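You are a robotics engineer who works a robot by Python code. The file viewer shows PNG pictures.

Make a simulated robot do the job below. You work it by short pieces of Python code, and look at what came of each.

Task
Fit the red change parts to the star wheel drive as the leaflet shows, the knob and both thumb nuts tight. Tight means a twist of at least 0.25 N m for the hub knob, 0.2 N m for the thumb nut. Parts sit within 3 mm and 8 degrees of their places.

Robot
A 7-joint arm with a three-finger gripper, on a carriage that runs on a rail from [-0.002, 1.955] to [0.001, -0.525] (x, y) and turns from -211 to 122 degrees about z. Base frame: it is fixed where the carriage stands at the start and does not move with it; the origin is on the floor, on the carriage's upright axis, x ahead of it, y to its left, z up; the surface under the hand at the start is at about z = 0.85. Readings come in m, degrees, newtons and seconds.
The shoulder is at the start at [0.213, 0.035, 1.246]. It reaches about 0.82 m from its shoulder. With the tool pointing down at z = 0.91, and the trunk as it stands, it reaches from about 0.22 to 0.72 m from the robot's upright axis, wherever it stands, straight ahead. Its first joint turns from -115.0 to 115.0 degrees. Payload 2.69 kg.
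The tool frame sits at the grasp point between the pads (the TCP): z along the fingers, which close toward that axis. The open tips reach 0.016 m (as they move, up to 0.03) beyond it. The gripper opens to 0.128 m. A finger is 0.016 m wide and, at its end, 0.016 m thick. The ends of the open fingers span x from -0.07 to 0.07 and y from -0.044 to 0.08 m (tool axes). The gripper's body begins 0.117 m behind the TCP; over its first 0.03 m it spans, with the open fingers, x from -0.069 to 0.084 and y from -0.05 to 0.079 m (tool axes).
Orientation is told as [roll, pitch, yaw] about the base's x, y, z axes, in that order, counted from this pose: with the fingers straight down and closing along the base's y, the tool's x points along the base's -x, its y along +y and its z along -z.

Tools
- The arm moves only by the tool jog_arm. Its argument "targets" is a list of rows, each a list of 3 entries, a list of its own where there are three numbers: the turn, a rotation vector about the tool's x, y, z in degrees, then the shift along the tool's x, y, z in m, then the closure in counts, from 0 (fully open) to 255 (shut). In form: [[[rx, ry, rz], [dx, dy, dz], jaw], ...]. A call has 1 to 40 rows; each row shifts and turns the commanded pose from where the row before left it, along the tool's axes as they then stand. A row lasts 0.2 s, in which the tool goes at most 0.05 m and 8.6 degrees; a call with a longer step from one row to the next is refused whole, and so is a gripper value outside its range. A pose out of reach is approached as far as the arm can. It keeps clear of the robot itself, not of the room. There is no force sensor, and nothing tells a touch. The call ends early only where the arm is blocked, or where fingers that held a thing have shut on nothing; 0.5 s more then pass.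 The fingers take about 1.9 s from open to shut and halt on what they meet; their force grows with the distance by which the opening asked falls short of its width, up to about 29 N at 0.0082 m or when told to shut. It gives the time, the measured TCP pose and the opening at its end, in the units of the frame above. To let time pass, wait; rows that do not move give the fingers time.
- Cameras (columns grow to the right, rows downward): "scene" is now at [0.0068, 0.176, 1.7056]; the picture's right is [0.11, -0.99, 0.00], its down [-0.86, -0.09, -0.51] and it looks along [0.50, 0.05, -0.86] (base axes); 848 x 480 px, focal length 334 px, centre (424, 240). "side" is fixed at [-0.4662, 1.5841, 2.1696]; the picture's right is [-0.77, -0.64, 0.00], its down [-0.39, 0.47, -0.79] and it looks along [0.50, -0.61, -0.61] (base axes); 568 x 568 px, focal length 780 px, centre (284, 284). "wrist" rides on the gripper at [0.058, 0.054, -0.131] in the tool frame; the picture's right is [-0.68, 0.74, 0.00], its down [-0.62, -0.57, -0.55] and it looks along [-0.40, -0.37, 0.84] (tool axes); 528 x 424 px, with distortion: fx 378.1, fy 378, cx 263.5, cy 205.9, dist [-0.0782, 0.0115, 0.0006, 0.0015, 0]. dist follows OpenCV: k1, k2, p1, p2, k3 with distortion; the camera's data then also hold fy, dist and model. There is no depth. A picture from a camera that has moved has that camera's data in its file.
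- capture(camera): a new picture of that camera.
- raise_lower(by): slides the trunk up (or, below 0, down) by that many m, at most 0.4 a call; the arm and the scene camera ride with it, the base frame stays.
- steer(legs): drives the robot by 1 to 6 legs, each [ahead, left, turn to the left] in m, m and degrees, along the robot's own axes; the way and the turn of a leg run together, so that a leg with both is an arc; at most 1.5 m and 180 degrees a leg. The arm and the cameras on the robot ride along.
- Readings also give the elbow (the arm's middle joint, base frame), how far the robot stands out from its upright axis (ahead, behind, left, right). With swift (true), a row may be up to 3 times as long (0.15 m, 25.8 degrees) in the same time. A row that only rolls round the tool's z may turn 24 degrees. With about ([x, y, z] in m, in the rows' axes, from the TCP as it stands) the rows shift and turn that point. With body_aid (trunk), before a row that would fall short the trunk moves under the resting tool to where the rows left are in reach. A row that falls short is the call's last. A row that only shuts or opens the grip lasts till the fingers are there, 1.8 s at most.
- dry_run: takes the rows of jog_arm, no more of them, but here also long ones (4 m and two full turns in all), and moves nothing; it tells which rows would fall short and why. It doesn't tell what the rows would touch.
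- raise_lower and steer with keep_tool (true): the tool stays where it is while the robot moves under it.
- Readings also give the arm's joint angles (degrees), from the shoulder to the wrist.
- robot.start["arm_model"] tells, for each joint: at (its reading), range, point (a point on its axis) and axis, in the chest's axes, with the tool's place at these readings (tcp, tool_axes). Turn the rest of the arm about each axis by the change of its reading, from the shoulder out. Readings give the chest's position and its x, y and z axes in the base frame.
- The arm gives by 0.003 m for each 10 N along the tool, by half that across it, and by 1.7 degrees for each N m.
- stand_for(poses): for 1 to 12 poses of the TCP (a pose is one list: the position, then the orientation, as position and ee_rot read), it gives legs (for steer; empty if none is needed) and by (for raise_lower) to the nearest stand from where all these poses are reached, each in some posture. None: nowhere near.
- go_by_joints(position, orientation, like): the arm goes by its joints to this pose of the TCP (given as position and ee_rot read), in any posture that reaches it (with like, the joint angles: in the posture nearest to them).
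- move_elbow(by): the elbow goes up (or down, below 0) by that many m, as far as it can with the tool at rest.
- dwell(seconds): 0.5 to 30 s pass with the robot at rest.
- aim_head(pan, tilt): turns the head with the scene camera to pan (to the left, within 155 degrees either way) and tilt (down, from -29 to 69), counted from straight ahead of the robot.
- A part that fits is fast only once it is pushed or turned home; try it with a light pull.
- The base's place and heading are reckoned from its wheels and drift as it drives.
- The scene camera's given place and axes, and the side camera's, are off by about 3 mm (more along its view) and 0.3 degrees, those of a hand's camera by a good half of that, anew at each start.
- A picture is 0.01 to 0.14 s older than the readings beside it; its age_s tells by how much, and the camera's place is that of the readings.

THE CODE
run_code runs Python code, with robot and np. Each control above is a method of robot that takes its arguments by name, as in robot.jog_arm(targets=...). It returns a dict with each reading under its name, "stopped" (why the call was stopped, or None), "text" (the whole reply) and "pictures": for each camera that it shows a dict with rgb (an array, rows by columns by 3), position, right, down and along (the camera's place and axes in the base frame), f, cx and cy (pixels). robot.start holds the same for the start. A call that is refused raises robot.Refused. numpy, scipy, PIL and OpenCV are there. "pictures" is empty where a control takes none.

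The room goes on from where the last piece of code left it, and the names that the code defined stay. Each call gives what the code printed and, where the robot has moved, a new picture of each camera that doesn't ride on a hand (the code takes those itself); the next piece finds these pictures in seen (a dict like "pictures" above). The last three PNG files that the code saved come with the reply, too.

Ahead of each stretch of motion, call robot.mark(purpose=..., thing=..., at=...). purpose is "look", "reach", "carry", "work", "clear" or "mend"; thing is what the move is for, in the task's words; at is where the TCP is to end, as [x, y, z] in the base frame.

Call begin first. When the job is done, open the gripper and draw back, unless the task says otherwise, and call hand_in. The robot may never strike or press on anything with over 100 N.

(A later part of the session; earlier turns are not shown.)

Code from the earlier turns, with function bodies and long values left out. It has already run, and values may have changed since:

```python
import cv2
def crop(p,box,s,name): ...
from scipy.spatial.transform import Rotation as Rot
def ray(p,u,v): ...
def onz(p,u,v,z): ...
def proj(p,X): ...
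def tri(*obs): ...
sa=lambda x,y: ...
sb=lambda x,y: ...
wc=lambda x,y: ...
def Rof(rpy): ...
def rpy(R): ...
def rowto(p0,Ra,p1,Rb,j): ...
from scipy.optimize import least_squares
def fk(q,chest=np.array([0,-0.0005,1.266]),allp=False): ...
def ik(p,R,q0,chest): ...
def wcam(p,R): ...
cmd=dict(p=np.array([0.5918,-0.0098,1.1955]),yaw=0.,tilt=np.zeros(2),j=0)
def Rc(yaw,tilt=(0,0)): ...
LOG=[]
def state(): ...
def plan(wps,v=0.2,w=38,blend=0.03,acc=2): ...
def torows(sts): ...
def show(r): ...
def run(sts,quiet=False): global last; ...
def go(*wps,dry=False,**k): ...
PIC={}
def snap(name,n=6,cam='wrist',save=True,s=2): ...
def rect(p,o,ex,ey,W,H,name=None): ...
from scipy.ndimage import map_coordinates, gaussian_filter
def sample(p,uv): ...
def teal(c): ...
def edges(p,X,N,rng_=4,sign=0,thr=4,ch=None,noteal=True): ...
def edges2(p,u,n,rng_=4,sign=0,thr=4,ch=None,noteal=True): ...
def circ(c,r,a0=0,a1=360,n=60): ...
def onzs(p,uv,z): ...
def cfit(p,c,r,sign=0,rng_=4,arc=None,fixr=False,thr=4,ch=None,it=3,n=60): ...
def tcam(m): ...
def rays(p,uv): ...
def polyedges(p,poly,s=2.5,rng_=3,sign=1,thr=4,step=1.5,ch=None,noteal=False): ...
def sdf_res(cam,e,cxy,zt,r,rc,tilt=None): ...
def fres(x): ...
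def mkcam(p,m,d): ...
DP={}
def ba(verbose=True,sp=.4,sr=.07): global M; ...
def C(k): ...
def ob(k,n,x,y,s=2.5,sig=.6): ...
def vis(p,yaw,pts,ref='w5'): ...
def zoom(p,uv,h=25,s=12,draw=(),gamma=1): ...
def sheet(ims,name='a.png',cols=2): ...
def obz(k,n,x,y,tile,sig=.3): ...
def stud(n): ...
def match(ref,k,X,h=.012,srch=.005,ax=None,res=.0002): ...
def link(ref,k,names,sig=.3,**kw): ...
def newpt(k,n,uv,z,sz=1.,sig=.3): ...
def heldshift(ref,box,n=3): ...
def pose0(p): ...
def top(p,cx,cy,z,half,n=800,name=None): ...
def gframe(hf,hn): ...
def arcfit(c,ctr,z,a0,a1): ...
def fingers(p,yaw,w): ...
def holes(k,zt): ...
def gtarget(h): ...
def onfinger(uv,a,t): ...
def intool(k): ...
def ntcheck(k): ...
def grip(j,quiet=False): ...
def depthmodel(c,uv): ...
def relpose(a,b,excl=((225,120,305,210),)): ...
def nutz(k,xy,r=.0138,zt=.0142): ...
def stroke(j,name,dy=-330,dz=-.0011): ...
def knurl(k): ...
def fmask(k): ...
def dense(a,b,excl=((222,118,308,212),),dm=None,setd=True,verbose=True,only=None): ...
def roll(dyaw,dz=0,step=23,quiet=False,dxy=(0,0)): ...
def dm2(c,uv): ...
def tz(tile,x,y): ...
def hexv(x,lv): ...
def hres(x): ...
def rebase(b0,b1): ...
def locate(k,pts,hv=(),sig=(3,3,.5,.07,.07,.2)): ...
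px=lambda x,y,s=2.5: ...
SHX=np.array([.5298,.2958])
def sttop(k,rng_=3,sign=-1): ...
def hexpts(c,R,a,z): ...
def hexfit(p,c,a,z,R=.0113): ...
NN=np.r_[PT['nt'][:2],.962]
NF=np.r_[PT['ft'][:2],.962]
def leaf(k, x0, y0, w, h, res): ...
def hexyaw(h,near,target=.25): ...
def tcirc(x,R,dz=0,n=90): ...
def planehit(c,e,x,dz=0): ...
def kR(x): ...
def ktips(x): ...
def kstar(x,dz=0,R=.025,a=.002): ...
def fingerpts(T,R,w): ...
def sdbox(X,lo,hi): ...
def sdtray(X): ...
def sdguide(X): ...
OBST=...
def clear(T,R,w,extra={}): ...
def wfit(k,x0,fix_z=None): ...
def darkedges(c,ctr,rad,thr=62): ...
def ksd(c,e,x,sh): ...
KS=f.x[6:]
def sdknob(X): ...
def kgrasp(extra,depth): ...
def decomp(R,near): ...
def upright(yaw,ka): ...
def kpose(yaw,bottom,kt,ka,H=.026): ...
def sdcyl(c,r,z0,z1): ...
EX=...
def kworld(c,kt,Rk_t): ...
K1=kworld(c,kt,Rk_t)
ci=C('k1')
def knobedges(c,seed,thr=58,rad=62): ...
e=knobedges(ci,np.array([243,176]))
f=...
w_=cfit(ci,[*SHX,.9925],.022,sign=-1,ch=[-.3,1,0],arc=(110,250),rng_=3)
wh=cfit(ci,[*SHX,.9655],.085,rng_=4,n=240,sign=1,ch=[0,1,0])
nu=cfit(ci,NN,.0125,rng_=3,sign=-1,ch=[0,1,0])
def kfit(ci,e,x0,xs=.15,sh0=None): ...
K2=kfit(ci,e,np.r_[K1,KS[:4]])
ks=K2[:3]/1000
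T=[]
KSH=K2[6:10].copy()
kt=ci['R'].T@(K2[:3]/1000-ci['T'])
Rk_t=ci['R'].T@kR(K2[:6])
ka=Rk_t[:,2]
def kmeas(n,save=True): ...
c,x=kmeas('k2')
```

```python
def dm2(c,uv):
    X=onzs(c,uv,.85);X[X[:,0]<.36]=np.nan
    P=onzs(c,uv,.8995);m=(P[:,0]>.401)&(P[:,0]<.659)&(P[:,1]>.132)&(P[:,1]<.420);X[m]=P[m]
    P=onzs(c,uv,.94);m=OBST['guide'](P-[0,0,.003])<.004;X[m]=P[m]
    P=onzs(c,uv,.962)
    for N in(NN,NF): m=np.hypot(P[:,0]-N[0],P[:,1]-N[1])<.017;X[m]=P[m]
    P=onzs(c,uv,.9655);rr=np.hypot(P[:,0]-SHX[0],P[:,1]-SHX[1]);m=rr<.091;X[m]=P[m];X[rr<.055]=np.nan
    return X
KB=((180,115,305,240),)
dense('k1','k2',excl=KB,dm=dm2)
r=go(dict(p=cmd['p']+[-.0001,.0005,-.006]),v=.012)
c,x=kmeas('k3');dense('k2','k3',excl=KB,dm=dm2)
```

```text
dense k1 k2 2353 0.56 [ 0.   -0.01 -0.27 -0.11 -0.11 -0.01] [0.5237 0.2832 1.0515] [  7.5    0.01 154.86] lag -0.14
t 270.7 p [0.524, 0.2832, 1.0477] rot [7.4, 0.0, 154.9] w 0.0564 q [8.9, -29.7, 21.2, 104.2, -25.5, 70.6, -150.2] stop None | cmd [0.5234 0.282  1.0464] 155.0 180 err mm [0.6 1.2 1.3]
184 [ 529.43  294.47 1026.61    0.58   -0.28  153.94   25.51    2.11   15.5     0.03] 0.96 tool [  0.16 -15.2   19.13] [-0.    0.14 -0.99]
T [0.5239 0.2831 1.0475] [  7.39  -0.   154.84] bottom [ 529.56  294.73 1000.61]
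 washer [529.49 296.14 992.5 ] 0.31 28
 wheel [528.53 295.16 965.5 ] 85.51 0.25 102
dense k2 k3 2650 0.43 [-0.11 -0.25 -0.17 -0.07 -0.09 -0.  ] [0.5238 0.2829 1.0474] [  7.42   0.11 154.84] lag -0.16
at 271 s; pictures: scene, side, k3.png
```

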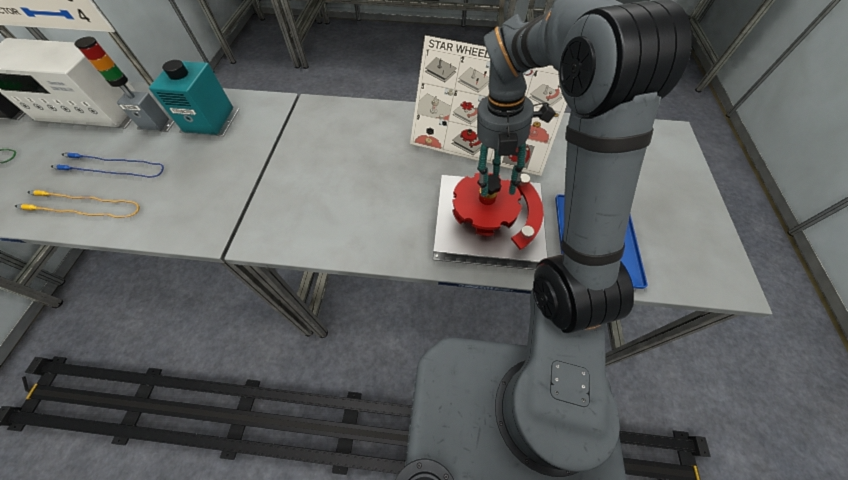

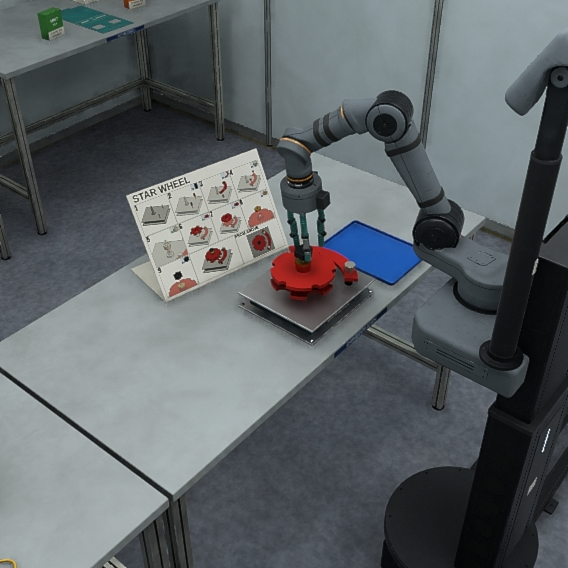

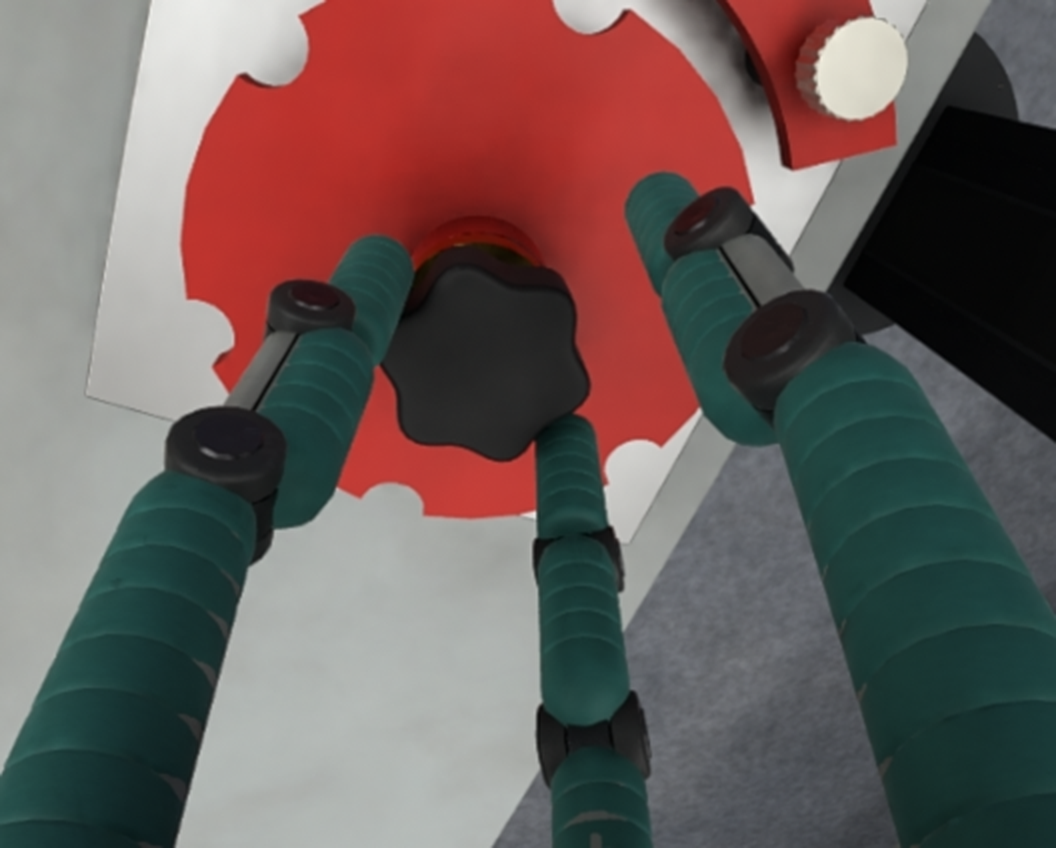

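```python
def orbit(dyaw,dz=0,step=8.3,dry=False):
    n=1
    while True:
        k=np.arange(n);wt=np.minimum(1,np.minimum(k+1,n-k)/2)
        if wt.sum()*step>=abs(dyaw): break
        n+=1
    s0=state();piv=cmd['p']+Rc(cmd['yaw'],cmd['tilt'])@(kt-.02*ka);S=[]
    for f in np.cumsum(wt)/wt.sum():
        Z=Rot.from_euler('z',f*dyaw,degrees=True).as_matrix();s=s0.copy()
        s[:3]=piv+Z@(s0[:3]-piv)+[0,0,f*dz];s[3]+=f*dyaw;s[4:6]=Z[:2,:2]@s0[4:6];S.append(s)
    S=np.array(S)
    if dry: print(robot.dry_run(targets=torows(S))['text']);return S
    return run(S)
S=orbit(-305,-.0013,dry=True);print(S[-1])
robot.mark(purpose='work',thing='hub knob',at=[float(v) for v in S[-1,:3]])
r=orbit(-125,-.0005)
c,x=kmeas('k4')
```

```text
every row is in reach
[   0.5352    0.2825    1.0451 -150.       -6.6      -3.4133  180.    ]
t 277.1 p [0.5232, 0.3067, 1.0471] rot [7.3, -0.1, 29.9] w 0.0564 q [0.1, -10.3, 17.9, 109.6, -9.2, 64.5, -42.1] stop None | cmd [0.5223 0.3045 1.0459] 30.0 180 err mm [0.9 2.2 1.2]
214 [ 529.68  295.56 1026.31   -0.49   -0.66   28.77   25.51    2.11   15.5     0.03] 0.95 tool [  0.15 -15.26  19.14] [ 0.003  0.139 -0.99 ]
T [0.5234 0.3066 1.0472] [ 7.25 -0.15 29.89] bottom [ 529.98  295.34 1000.32]
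 washer [530.7  296.72 992.5 ] 0.33 42
 wheel [530.   295.69 965.5 ] 85.55 0.31 89
at 278 s; pictures: scene, side, k4.png
```

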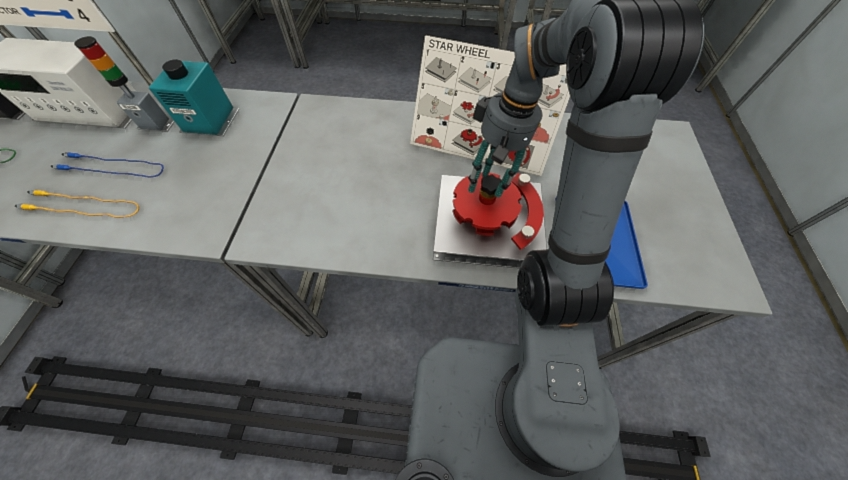

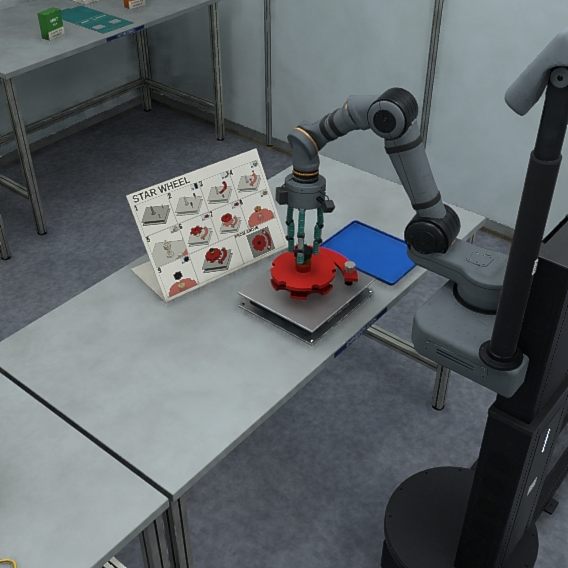

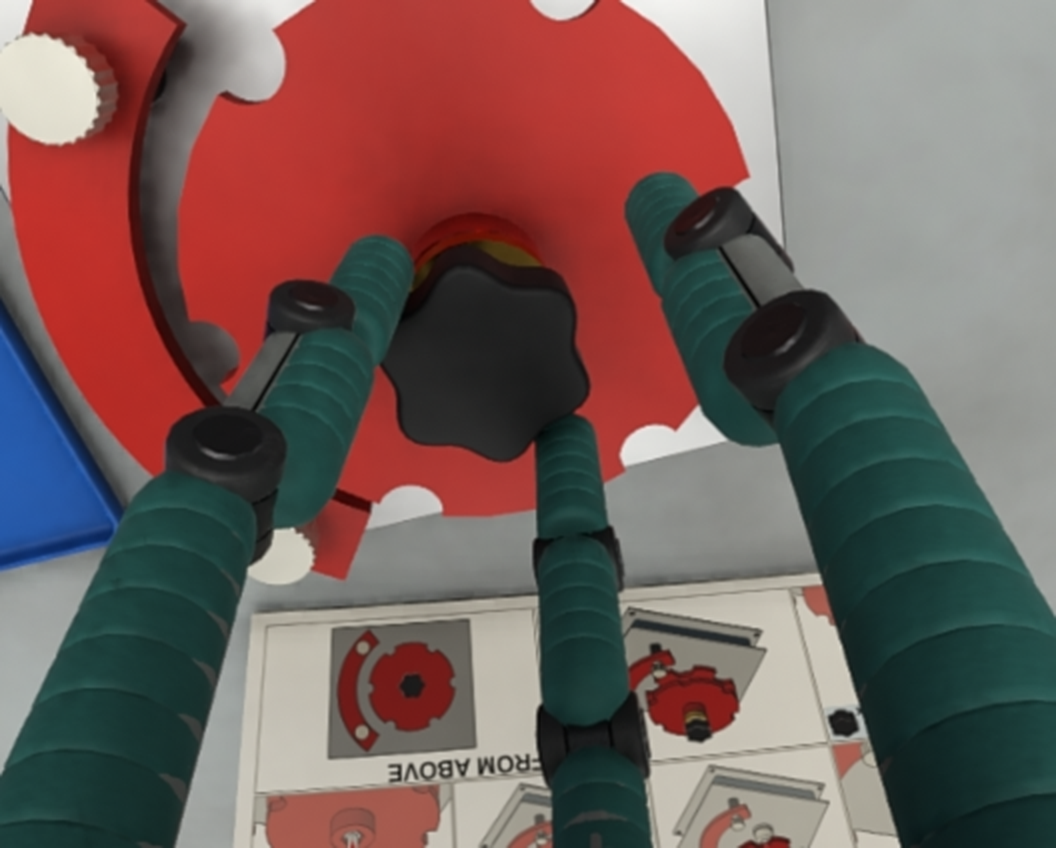

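```python
r=orbit(-185,-.0008)
c,x=kmeas('k5')
```

```text
t 284.6 p [0.535, 0.2848, 1.0456] rot [7.7, -0.1, -155.1] w 0.0564 q [-35.3, 33.6, 18.7, 108.6, -25.1, 58.7, 146.9] stop None | cmd [0.5342 0.282  1.0451] -155.0 180 err mm [0.8 2.8 0.5]
188 [ 529.71  295.21 1025.      0.62    0.31 -156.38   25.51    2.11   15.5     0.03] 1.47 tool [  0.21 -15.23  19.02] [-0.002  0.146 -0.989]
T [0.5349 0.2838 1.0459] [   7.69   -0.15 -155.07] bottom [529.57 295.49 999.  ]
 washer [528.87 295.31 992.5 ] 0.28 29
 wheel [528.65 295.45 965.5 ] 85.37 0.24 104
at 285 s; pictures: scene, side, k5.png
```

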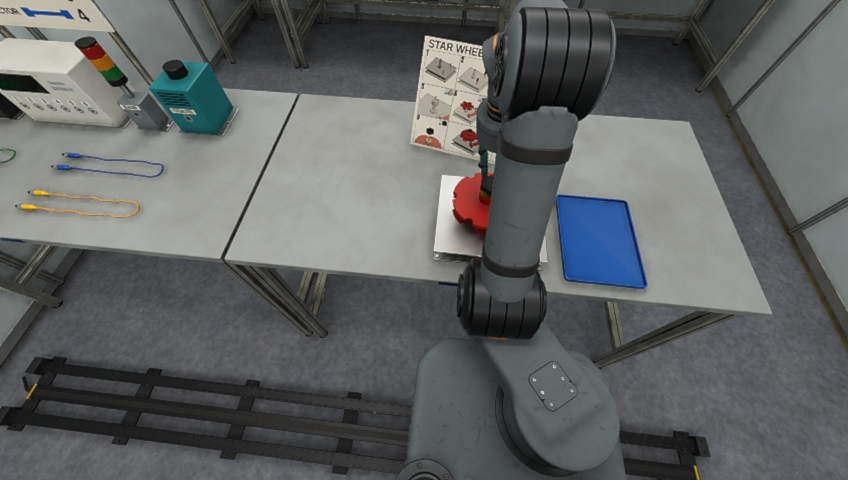

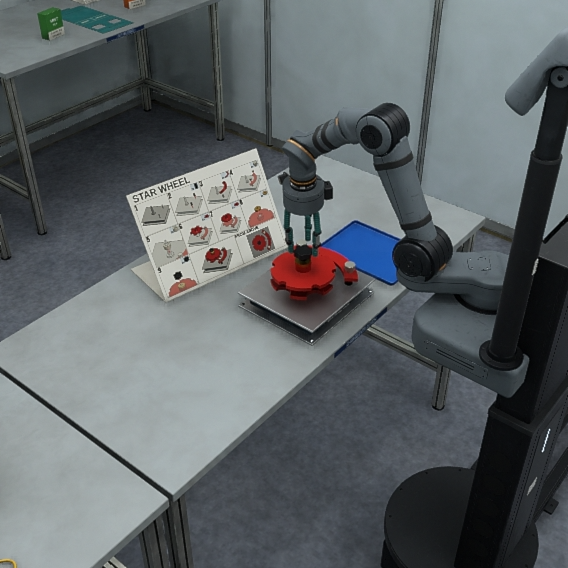

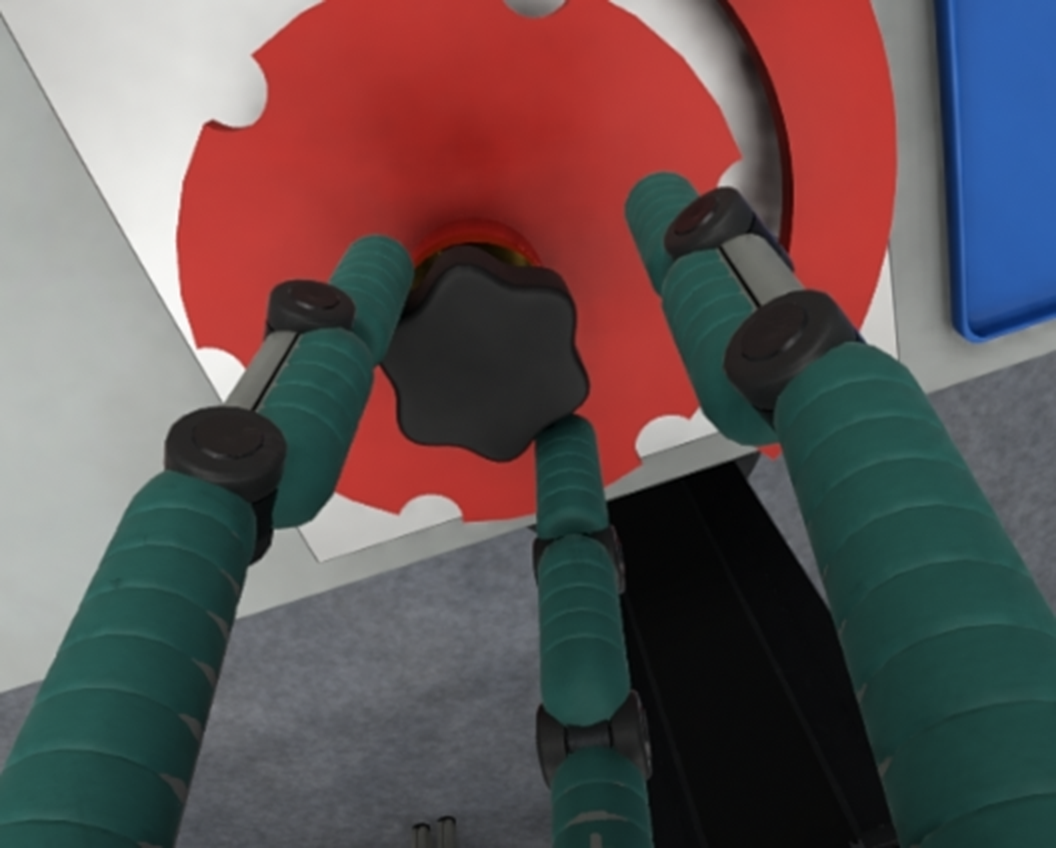

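```python
robot.mark(purpose='work',thing='hub knob',at=[float(v) for v in cmd['p']+[0,0,.0032]])
r=go(dict(z=cmd['p'][2]+.0032),v=.015)
c,x=kmeas('k6',save=False);dense('k5','k6',excl=KB,dm=dm2);print(r['text'])
```

```text
t 285.8 p [0.535, 0.2848, 1.0456] rot [7.8, -0.2, -155.1] w 0.0564 q [-35.4, 33.6, 18.5, 108.8, -25.2, 58.7, 147.1] stop None | cmd [0.5342 0.282  1.0483] -155.0 180 err mm [ 0.8  2.8 -2.7]
195 [ 529.7   295.17 1025.33    0.56    0.31 -156.41   25.51    2.11   15.5     0.03] 1.42 tool [  0.22 -15.21  19.  ] [-0.003  0.146 -0.989]
T [0.5348 0.2838 1.0462] [   7.78   -0.22 -155.08] bottom [529.56 295.42 999.33]
 washer [528.73 295.32 992.5 ] 0.27 27
 wheel [528.49 295.41 965.5 ] 85.49 0.23 103
dense k5 k6 3258 0.29 [ 0.03  0.06 -0.3   0.01 -0.01 -0.  ] [0.5349 0.2838 1.0459] [   7.78   -0.21 -155.09] lag -0.09
clock: 285.8
position: [0.535, 0.2848, 1.0456]
ee_rot: [7.8, -0.2, -155.1]
gripper_width: 0.0564
joint angles: [-35.4, 33.6, 18.5, 108.8, -25.2, 58.7, 147.1]
elbow: [0.3134, 0.3121, 1.4366]
joints allow a turn about the tool's z of: [30.0, -340.0]
trunk travel left (down, up): [-0.793, 0.197]
robot x, y, heading: [-0.0036, 0.2203, -0.1]
stands out: [0.63, 0.218, 1.947, 0.953]
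chest position: [0.0004, 0.2179, 1.1764]
chest axes: [[1.0, 0.0, -0.0009], [0.0, 1.0, 0.0002], [0.0009, -0.0002, 1.0]]
head pan, tilt: [6.1, 59.5]
at 286 s; pictures: scene, side
```

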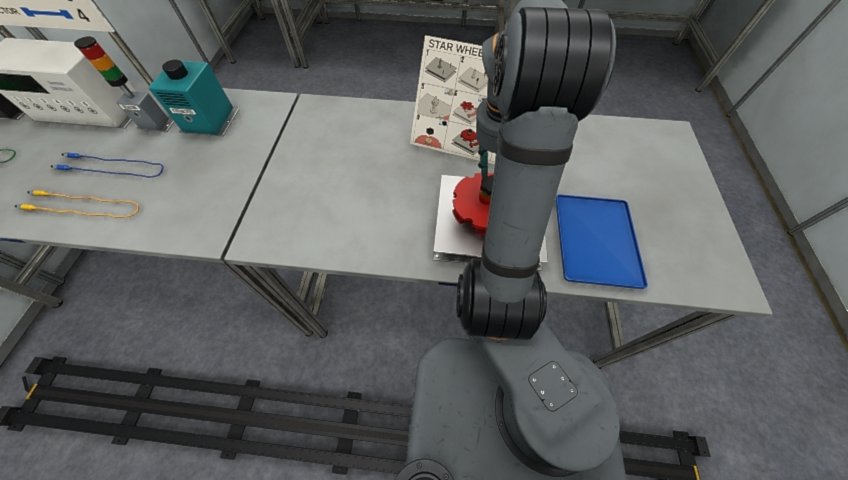

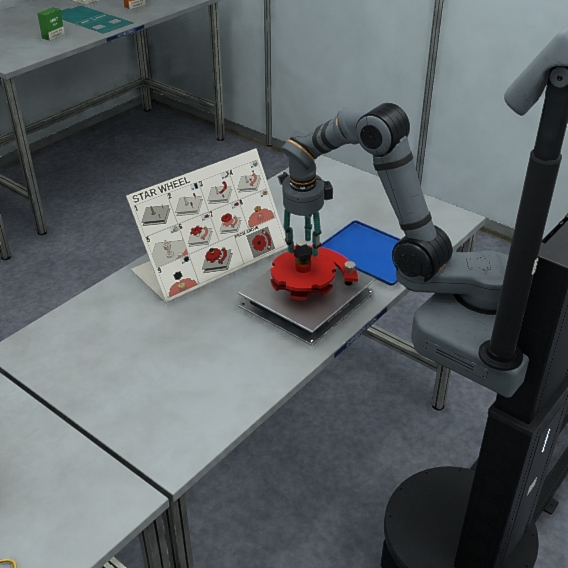

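```python
def rollsts(s0,dyaw,dp=(0,0,0),step=23):
    n=1
    while True:
        k=np.arange(n);wt=np.minimum(1,np.minimum(k+1,n-k)/2)
        if wt.sum()*step>=abs(dyaw): break
        n+=1
    s=np.tile(s0,(n,1));s[:,:4]+=np.outer(np.cumsum(wt)/wt.sum(),[*dp,dyaw]);return s
pc=np.array([.5291,.2936,1.0347])
s0=state();s0[6]=122;S=[s0.copy()]
for f in(.25,.65,1):
    s=s0.copy();s[:3]+=f*(np.r_[pc[:2],1.044]-s0[:3]);s[4:6]*=1-f;s[3]+=f*18;S.append(s)
S=np.r_[np.array(S),rollsts(S[-1],173.6-S[-1][3],(0,0,pc[2]-1.044))]
EX['knob']=sdcyl((.5296,.2953),.0255,1.009,1.025)
for s in S[:6]: print(s.round(4),clear(s[:3]+[.0006,.0018,-.0007],Rc(s[3],s[4:6]),.128*(1-122/255),EX)['knob'])
d=robot.dry_run(targets=torows(S));print(d['text'])
if 'every row' in d['text']:
    robot.mark(purpose='reach',thing='hub knob',at=[.5296,.2953,1.034])
    r=run(S);print(r['text'].split('\n')[6])
    snap('k7')
```

```text
[   0.5342    0.282     1.0483 -155.       -6.8724   -2.8251  122.    ] [23.5, 3.0, 2.3]
[   0.5329    0.2849    1.0472 -150.5      -5.1543   -2.1188  122.    ] [19.5, 4.5, 2.2]
[   0.5309    0.2895    1.0455 -143.3      -2.4053   -0.9888  122.    ] [13.1, 6.6, 4.4]
[   0.5291    0.2936    1.044  -137.       -0.       -0.      122.    ] [7.9, 7.8, 8.0]
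[   0.5291    0.2936    1.0437 -125.9071   -0.       -0.      122.    ] [7.9, 7.7, 8.0]
[   0.5291    0.2936    1.043  -103.7214   -0.       -0.      122.    ] [8.0, 7.7, 7.9]
every row is in reach
t 292.9 p [0.5298, 0.296, 1.035] rot [0.1, 0.2, 173.9] w 0.0664 q [12.9, -32.7, 20.1, 108.7, -16.2, 59.8, -170.1] stop None | cmd [0.5291 0.2936 1.0347] 173.6 122 err mm [0.7 2.4 0.3]
joints allow a turn about the tool's z of: [360.0, 0.0]
at 293 s; pictures: scene, side, k7.png
```

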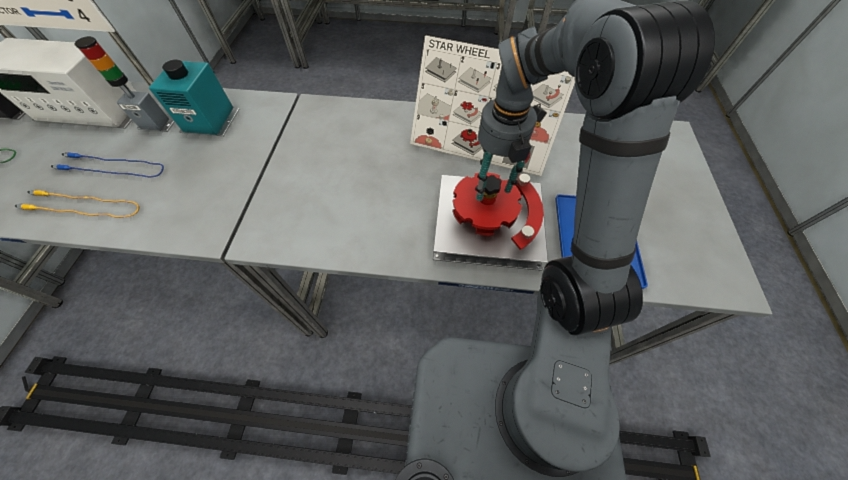

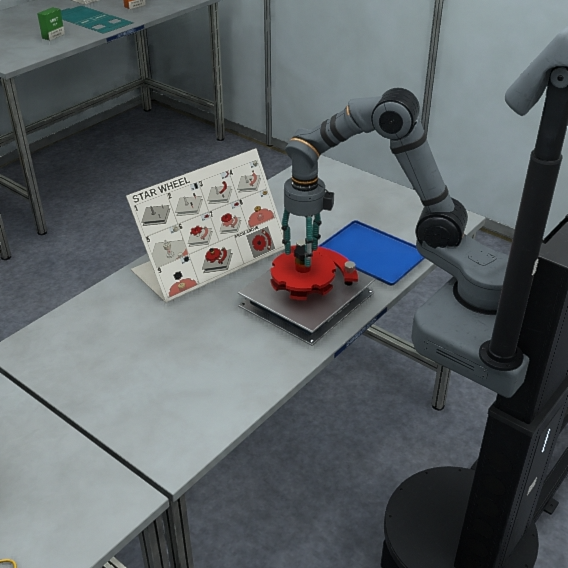

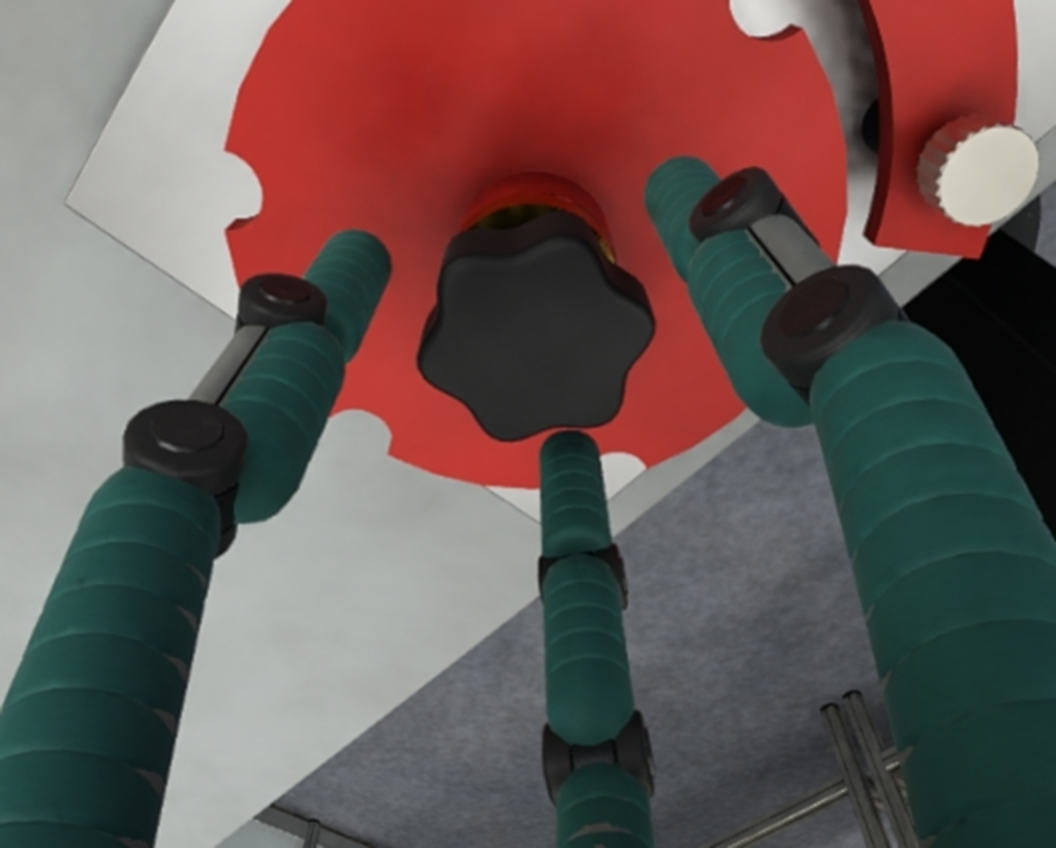

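```python
def kin(n,x0=None,ph=None,free=True):
    """knob pose in picture n, knob upright, shape known"""
    c=C(n);top=np.array([c['T'][0],c['T'][1],c['T'][2]-.0095])*1000
    e=knobedges(c,proj(c,top/1000-[0,0,.005])[0],rad=66);sh=np.r_[KSH,12,26];best=None
    for a in np.arange(0,60,15):
        f=least_squares(lambda x:np.r_[ksd(c,e,x,sh)/.08,x[3:5]/.1],np.r_[top,0,0,PIC[n]['cmd'][3]+a],loss='cauchy',f_scale=3)
        if best is None or f.cost<best.cost: best=f
    x=best.x;t=c['R'].T@(x[:3]-c['T']*1000)
    print(n,'knob',x.round(2),'med',np.median(np.abs(best.fun)).round(2),'knob-TCP',(x[:3]-c['T']*1000).round(2),'phase in hand',round((x[5]-rpy(c['R'])[2])%60,2),'phase',round(x[5]%60,2))
    return c,x
c,x=kin('k7');dxy=x[:2]/1000-c['T'][:2]
if np.linalg.norm(dxy)<.0012:
    robot.mark(purpose='work',thing='hub knob',at=[.5296,.2953,1.0327])
    r=grip(185);snap('k8',save=False);kin('k8')
```

```text
k7 knob [ 530.14  295.13 1025.3    -0.03    0.12  203.59] med 0.53 knob-TCP [ 0.63 -0.27 -9.89] phase in hand 29.7 phase 23.59
t 293.8 p [0.5302, 0.2957, 1.0351] rot [0.1, 0.1, 173.3] w 0.0482 q [12.9, -32.6, 20.0, 108.8, -16.2, 59.7, -169.6] stop None | cmd [0.5291 0.2936 1.0347] 173.6 185 err mm [1.1 2.1 0.4]
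k8 knob [ 529.98  295.   1025.36    0.07    0.3   203.28] med 0.77 knob-TCP [ 0.24 -0.12 -9.88] phase in hand 29.91 phase 23.28
at 294 s; pictures: scene, side
```

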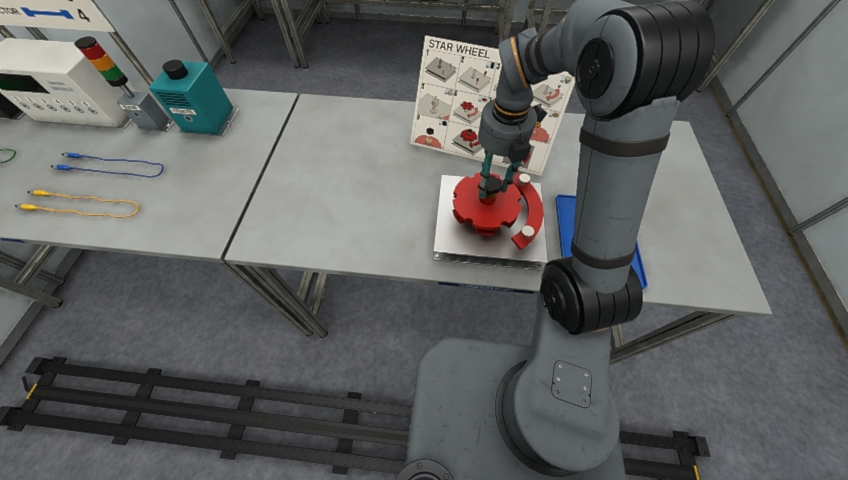

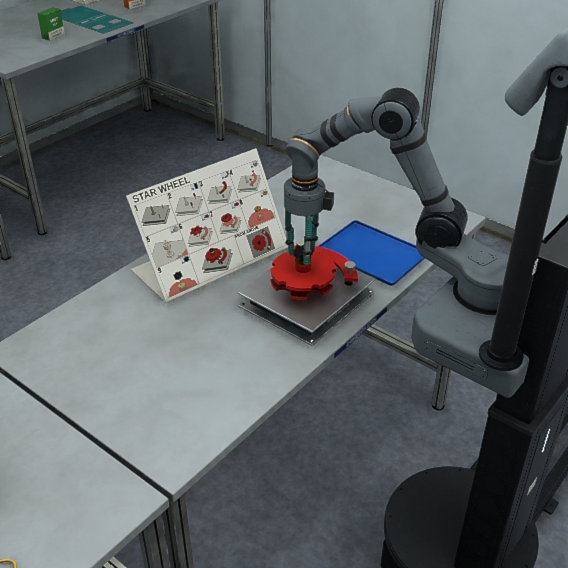

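```python
r,lag=roll(-338,-.0014,dxy=(.0004,-.0001));print(r['text'].split('\n')[6])
snap('k9',save=False);kin('k9')
```

```text
t 297.4 p [0.5299, 0.2952, 1.0341] rot [0.0, 0.1, -164.7] w 0.0482 q [-33.2, 34.7, 20.6, 108.2, -16.0, 59.7, 147.2] stop None | cmd [0.5295 0.2935 1.0333] -164.4 185 err mm [0.4 1.7 0.8]
   lag -0.3
joints allow a turn about the tool's z of: [30.0, -340.0]
k9 knob [ 530.18  295.09 1024.12   -0.01    0.24 -134.83] med 0.66 knob-TCP [ 0.18 -0.04 -9.91] phase in hand 29.89 phase 45.17
at 297 s; pictures: scene, side
```

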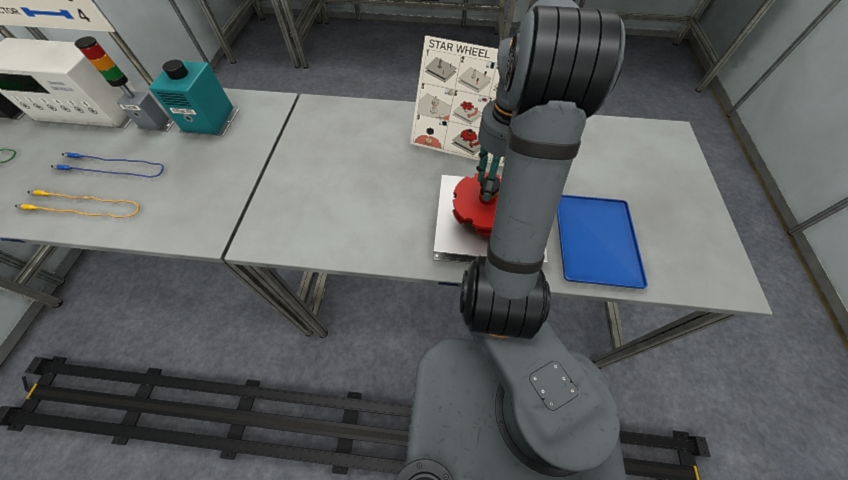

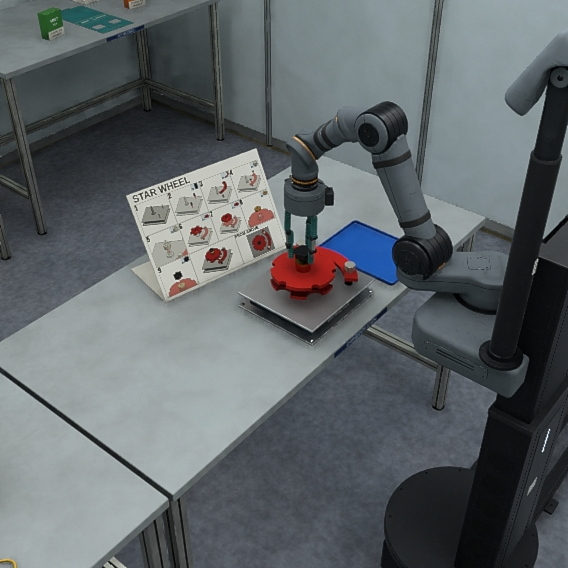

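```python
def stroke(a,b,j=166,ang=336):
    s=state();s[6]=132;S=np.r_[s[None],rollsts(s,171.6-s[3])];s=S[-1].copy();s[6]=j
    robot.mark(purpose='reach',thing='hub knob',at=[.5298,.2953,float(cmd['p'][2])])
    r=run(S,True)
    if r['stopped']: return
    robot.mark(purpose='work',thing='hub knob',at=[.5298,.2953,float(cmd['p'][2]-.0015*ang/360)])
    r=grip(j);snap(a,n=4,save=False);kin(a)
    r,lag=roll(-ang,-.0015*ang/360);snap(b,n=4,save=False);kin(b)
stroke('k10','k11')
```

```text
t 302.2 p [0.5298, 0.2953, 1.0337] rot [0.1, 0.4, 171.7] w 0.0478 q [12.4, -32.0, 20.1, 109.2, -16.1, 59.0, -167.7] stop None | cmd [0.5295 0.2935 1.0333] 171.6 166 err mm [0.3 1.8 0.4]
k10 knob [ 530.1   294.55 1024.22    0.23    0.06  224.57] med 0.81 knob-TCP [ 0.31 -0.22 -9.36] phase in hand 52.88 phase 44.57
t 305.8 p [0.5297, 0.2951, 1.0317] rot [0.1, -0.1, -164.5] w 0.0478 q [-33.4, 34.9, 21.0, 108.0, -16.1, 59.6, 147.1] stop None | cmd [0.5295 0.2935 1.0319] -164.4 166 err mm [ 0.2  1.6 -0.2]
   lag -0.1
k11 knob [ 530.05  294.99 1022.32    0.09    0.07 -111.86] med 0.8 knob-TCP [ 0.06 -0.05 -9.38] phase in hand 52.64 phase 8.14
at 306 s; pictures: scene, side
```

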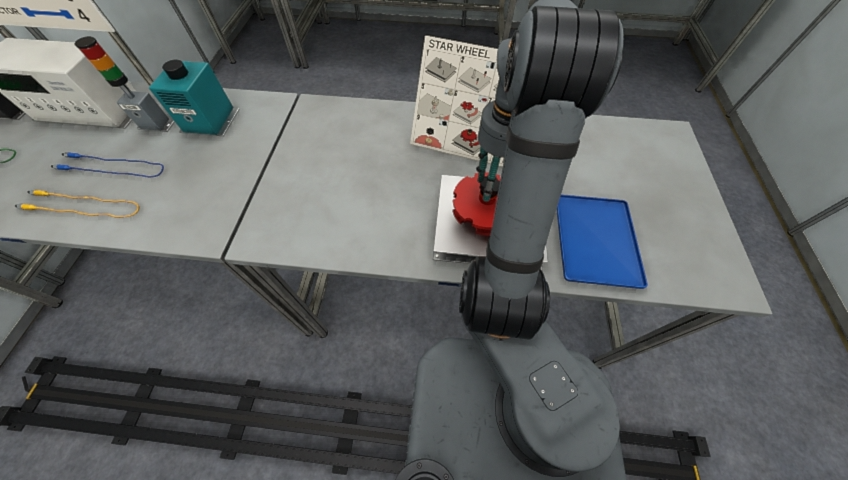

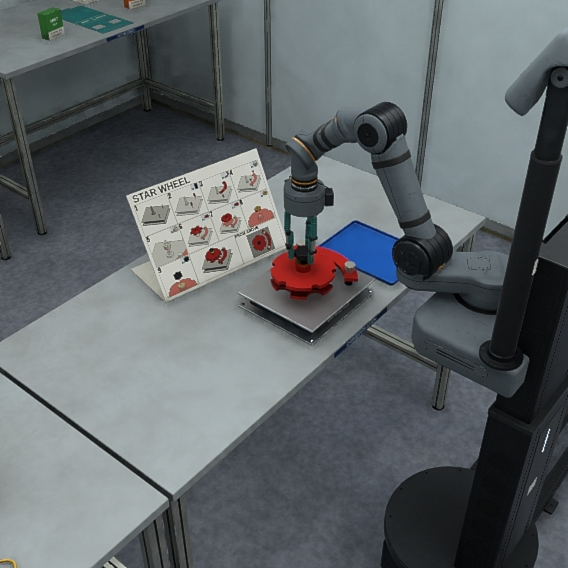

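```python
KN=[12]
def nsnap():
    n='k%d'%KN[0];KN[0]+=1;snap(n,n=4,save=False);c,x=kin(n);return n,(x[5]-rpy(c['R'])[2])%60
def stroke2(parts,j=168):
    s=state();s[6]=132;S=np.r_[s[None],rollsts(s,171.6-s[3])]
    robot.mark(purpose='reach',thing='hub knob',at=[.5298,.2953,float(cmd['p'][2])])
    r=run(S,True)
    if r['stopped']: return
    robot.mark(purpose='work',thing='hub knob',at=[.5298,.2953,float(cmd['p'][2]-.0014)])
    r=grip(j);n,p0=nsnap()
    for a in parts:
        r,lag=roll(-a,-.0015*a/360);n,p1=nsnap();sl=(p1-p0+30)%60-30;print('   slip',round(sl,2))
        if r['stopped'] or abs(sl)>1.2 or lag>.35: return True
    return False
print(stroke2([168,168]))
```

```text
t 310.5 p [0.5293, 0.2954, 1.0319] rot [0.2, 0.4, 171.4] w 0.0472 q [12.1, -31.7, 20.1, 109.5, -16.2, 58.7, -167.2] stop None | cmd [0.5295 0.2935 1.0319] 171.6 168 err mm [-0.2  1.9  0. ]
k12 knob [ 530.21  294.64 1022.62    0.4    -0.01  188.23] med 1.13 knob-TCP [ 0.45 -0.48 -9.59] phase in hand 16.79 phase 8.23
t 312.7 p [0.5297, 0.2951, 1.0313] rot [-0.4, -0.2, 3.5] w 0.0472 q [-7.7, -2.7, 17.5, 113.9, -15.4, 56.5, -7.9] stop None | cmd [0.5295 0.2935 1.0312] 3.6 168 err mm [0.2 1.6 0.1]
   lag -0.1
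k13 knob [ 529.95  295.12 1021.98   -0.24   -0.08   20.38] med 0.82 knob-TCP [-0.1   0.12 -9.8 ] phase in hand 16.84 phase 20.38
   slip 0.05
t 314.9 p [0.5301, 0.294, 1.0309] rot [0.0, 0.0, -164.8] w 0.0472 q [-31.5, 32.2, 20.5, 109.2, -15.7, 58.7, 148.3] stop None | cmd [0.5295 0.2935 1.0305] -164.4 168 err mm [0.6 0.5 0.4]
   lag -0.4
k14 knob [ 530.15  293.57 1021.28    0.41    0.19 -147.92] med 0.94 knob-TCP [ 0.25 -0.16 -9.71] phase in hand 16.82 phase 32.08
   slip 0.03
False
at 315 s; pictures: scene, side
```

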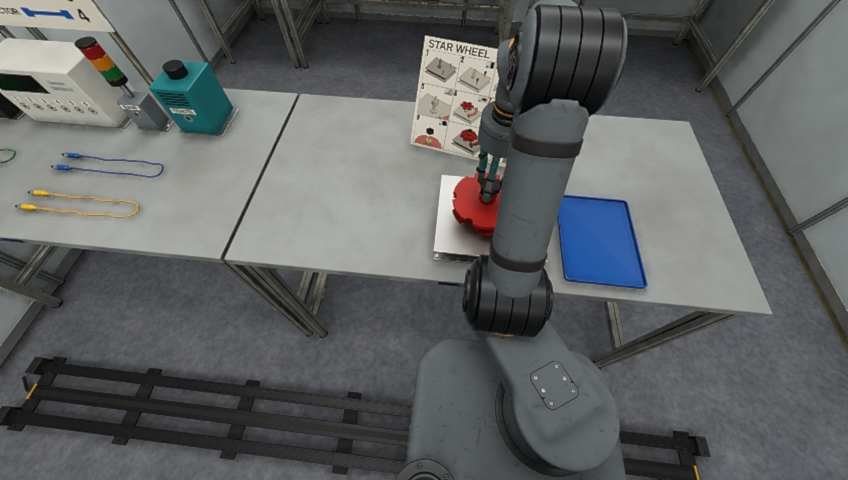

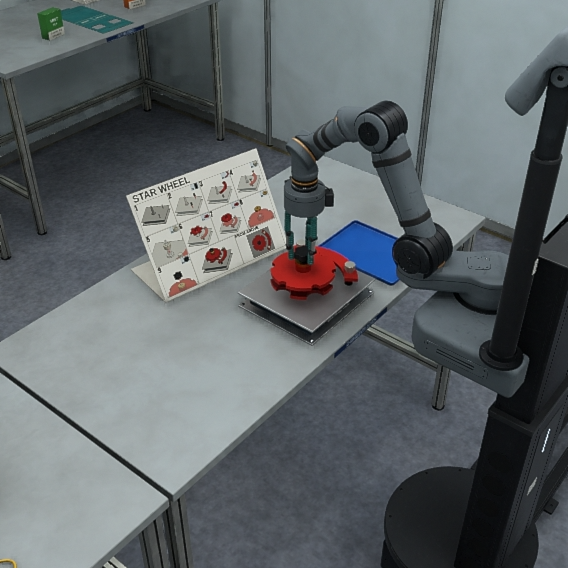

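```python
print(stroke2([126,105,105]))
```

```text
t 319.9 p [0.5304, 0.2972, 1.0321] rot [0.1, 0.2, 171.2] w 0.0478 q [13.5, -33.5, 20.6, 109.0, -15.9, 58.7, -166.8] stop None | cmd [0.5295 0.2935 1.0305] 171.6 168 err mm [0.9 3.7 1.6]
k15 knob [ 530.75  295.47 1021.83    0.02    0.28  212.4 ] med 0.8 knob-TCP [ 0.79 -0.77 -9.7 ] phase in hand 41.16 phase 32.4
t 321.7 p [0.5298, 0.296, 1.0298] rot [-0.2, 0.2, 45.9] w 0.0472 q [-3.0, -9.8, 18.0, 113.3, -15.6, 56.8, -47.8] stop None | cmd [0.5295 0.2935 1.03  ] 45.6 168 err mm [ 0.3  2.5 -0.2]
   lag 0.3
k16 knob [ 529.73  295.9  1020.16    0.07   -0.45   88.89] med 0.72 knob-TCP [-0.1  -0.14 -9.88] phase in hand 43.05 phase 28.89
   slip 1.89
True
at 322 s; pictures: scene, side
```

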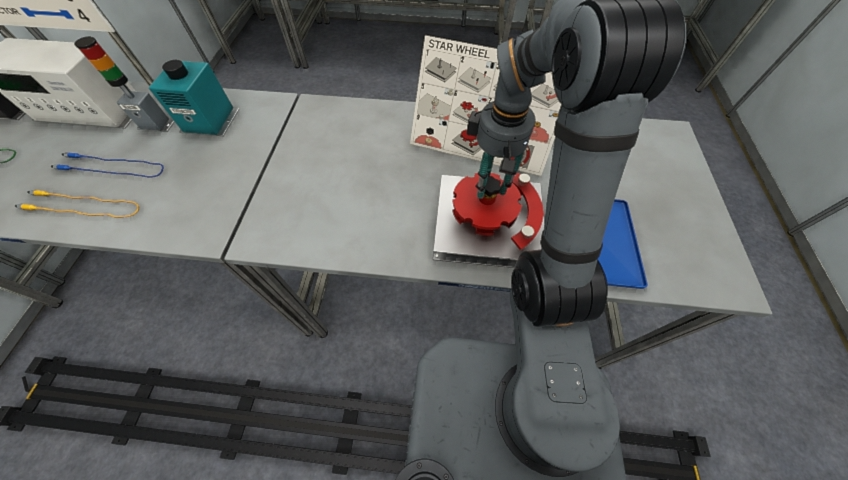

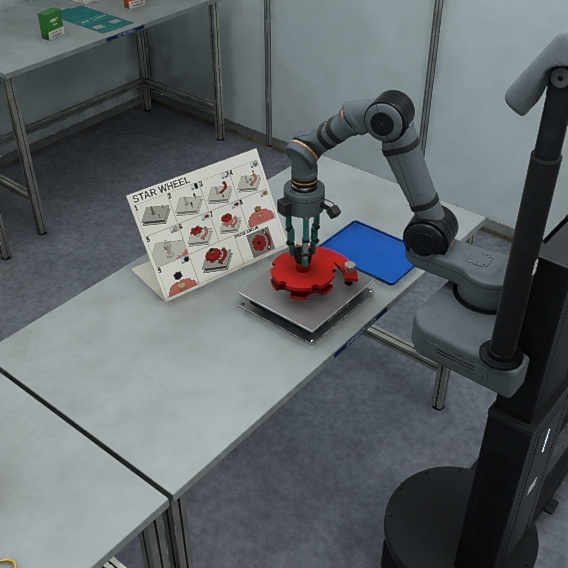

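```python
KB2=((195,80,340,230),)
robot.mark(purpose='work',thing='hub knob',at=[.5298,.2953,float(cmd['p'][2])])
grip(255);prev='k16'
for i in range(2):
    r,lag=roll(-6,step=4);n,p1=nsnap();dense(prev,n,excl=KB2,dm=dm2);prev=n
    if lag>.9: break
crop(PIC[n],(0,0,528,424),2,'a1.png')
```

```text
t 322.3 p [0.5298, 0.296, 1.0298] rot [-0.2, 0.2, 45.4] w 0.0467 q [-3.0, -9.8, 18.0, 113.3, -15.5, 56.8, -47.5] stop None | cmd [0.5295 0.2935 1.03  ] 45.6 255 err mm [ 0.3  2.5 -0.2]
t 323.2 p [0.5298, 0.296, 1.0298] rot [-0.2, 0.1, 40.0] w 0.0467 q [-3.7, -8.7, 18.1, 113.3, -15.5, 56.8, -42.5] stop None | cmd [0.5295 0.2935 1.03  ] 39.6 255 err mm [ 0.3  2.5 -0.2]
   lag 0.4
k17 knob [ 529.72  295.56 1020.36    0.08   -0.23   82.96] med 0.69 knob-TCP [-0.04 -0.13 -9.89] phase in hand 43.01 phase 22.96
dense k16 k17 3139 1.01 [0.28 0.32 0.01 0.01 0.12 0.47] [0.53   0.296  1.0303] [-0.18  0.21 40.42] lag 0.82
t 323.9 p [0.5298, 0.296, 1.0297] rot [-0.3, 0.2, 34.2] w 0.0467 q [-4.5, -7.6, 18.0, 113.4, -15.5, 56.8, -37.0] stop None | cmd [0.5295 0.2935 1.03  ] 33.6 255 err mm [ 0.3  2.5 -0.3]
   lag 0.6
k18 knob [ 529.72  295.46 1020.39    0.04   -0.34   77.22] med 0.74 knob-TCP [-0.13 -0.12 -9.82] phase in hand 43.05 phase 17.22
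dense k17 k18 3165 1.01 [0.28 0.32 0.29 0.14 0.17 0.71] [0.5301 0.2959 1.0305] [-0.09  0.22 34.88] lag 1.28
at 324 s; pictures: scene, side, a1.png
```

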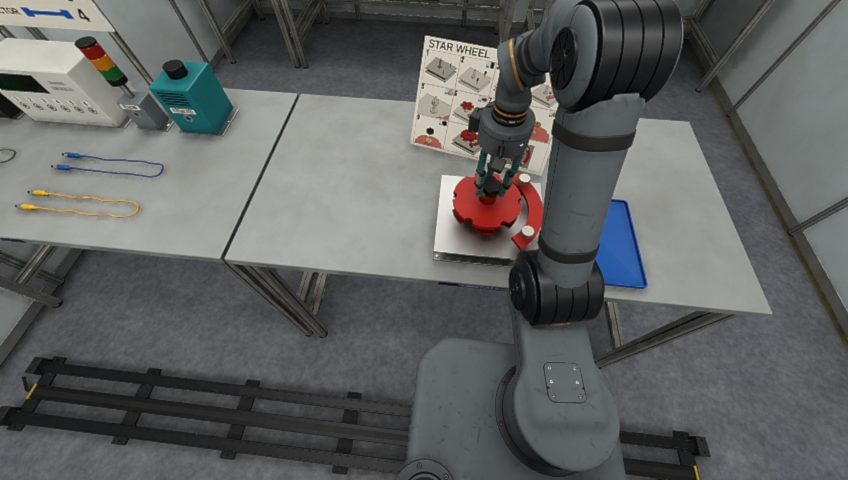

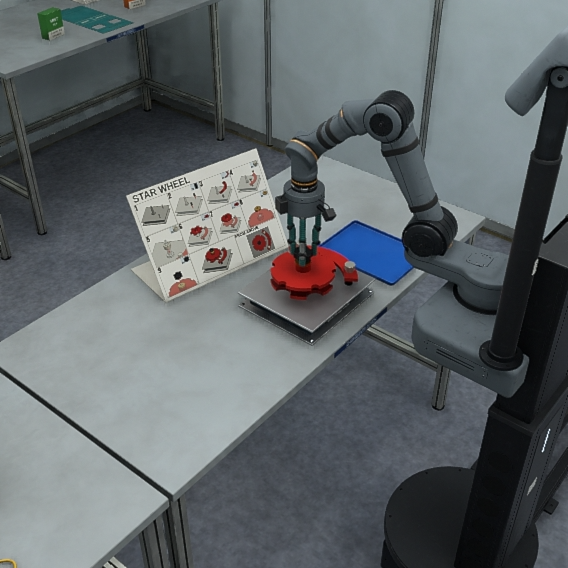

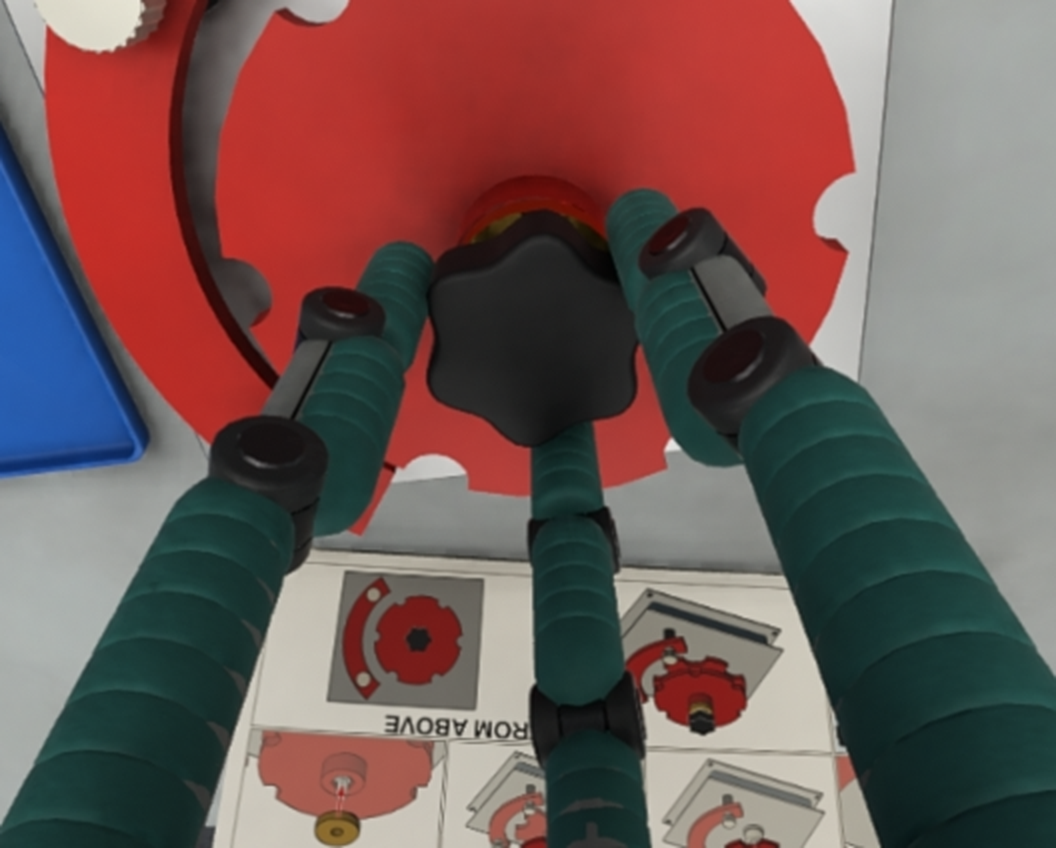

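```python
DP.pop('k17');DP.pop('k18')
r,lag=roll(-6,step=4);na,p1=nsnap()
if lag>=.5:
    robot.mark(purpose='clear',thing='hub knob',at=[.49,.27,1.16])
    grip(110);nb,p2=nsnap();print('held yaw',rpy(C(na)['R'])[2]);cb=dense(na,nb,excl=KB2,dm=dm2)
    sb=rpy(C(na)['R'])[2]-rpy(cb['R'])[2];print('spring-back',sb,'-> N m',sb/1.7);kin(nb)
    crop(PIC[nb],(0,0,528,424),2,'a1.png')
```

```text
t 325.0 p [0.5298, 0.296, 1.0297] rot [-0.3, 0.2, 27.7] w 0.0467 q [-5.3, -6.3, 18.0, 113.4, -15.5, 56.8, -31.0] stop None | cmd [0.5295 0.2935 1.03  ] 27.6 255 err mm [ 0.3  2.5 -0.3]
   lag 0.1
k19 knob [ 529.73  295.57 1020.22    0.06   -0.39   70.74] med 0.8 knob-TCP [-0.14 -0.09 -9.84] phase in hand 43.05 phase 10.74
at 325 s; pictures: scene, side
```

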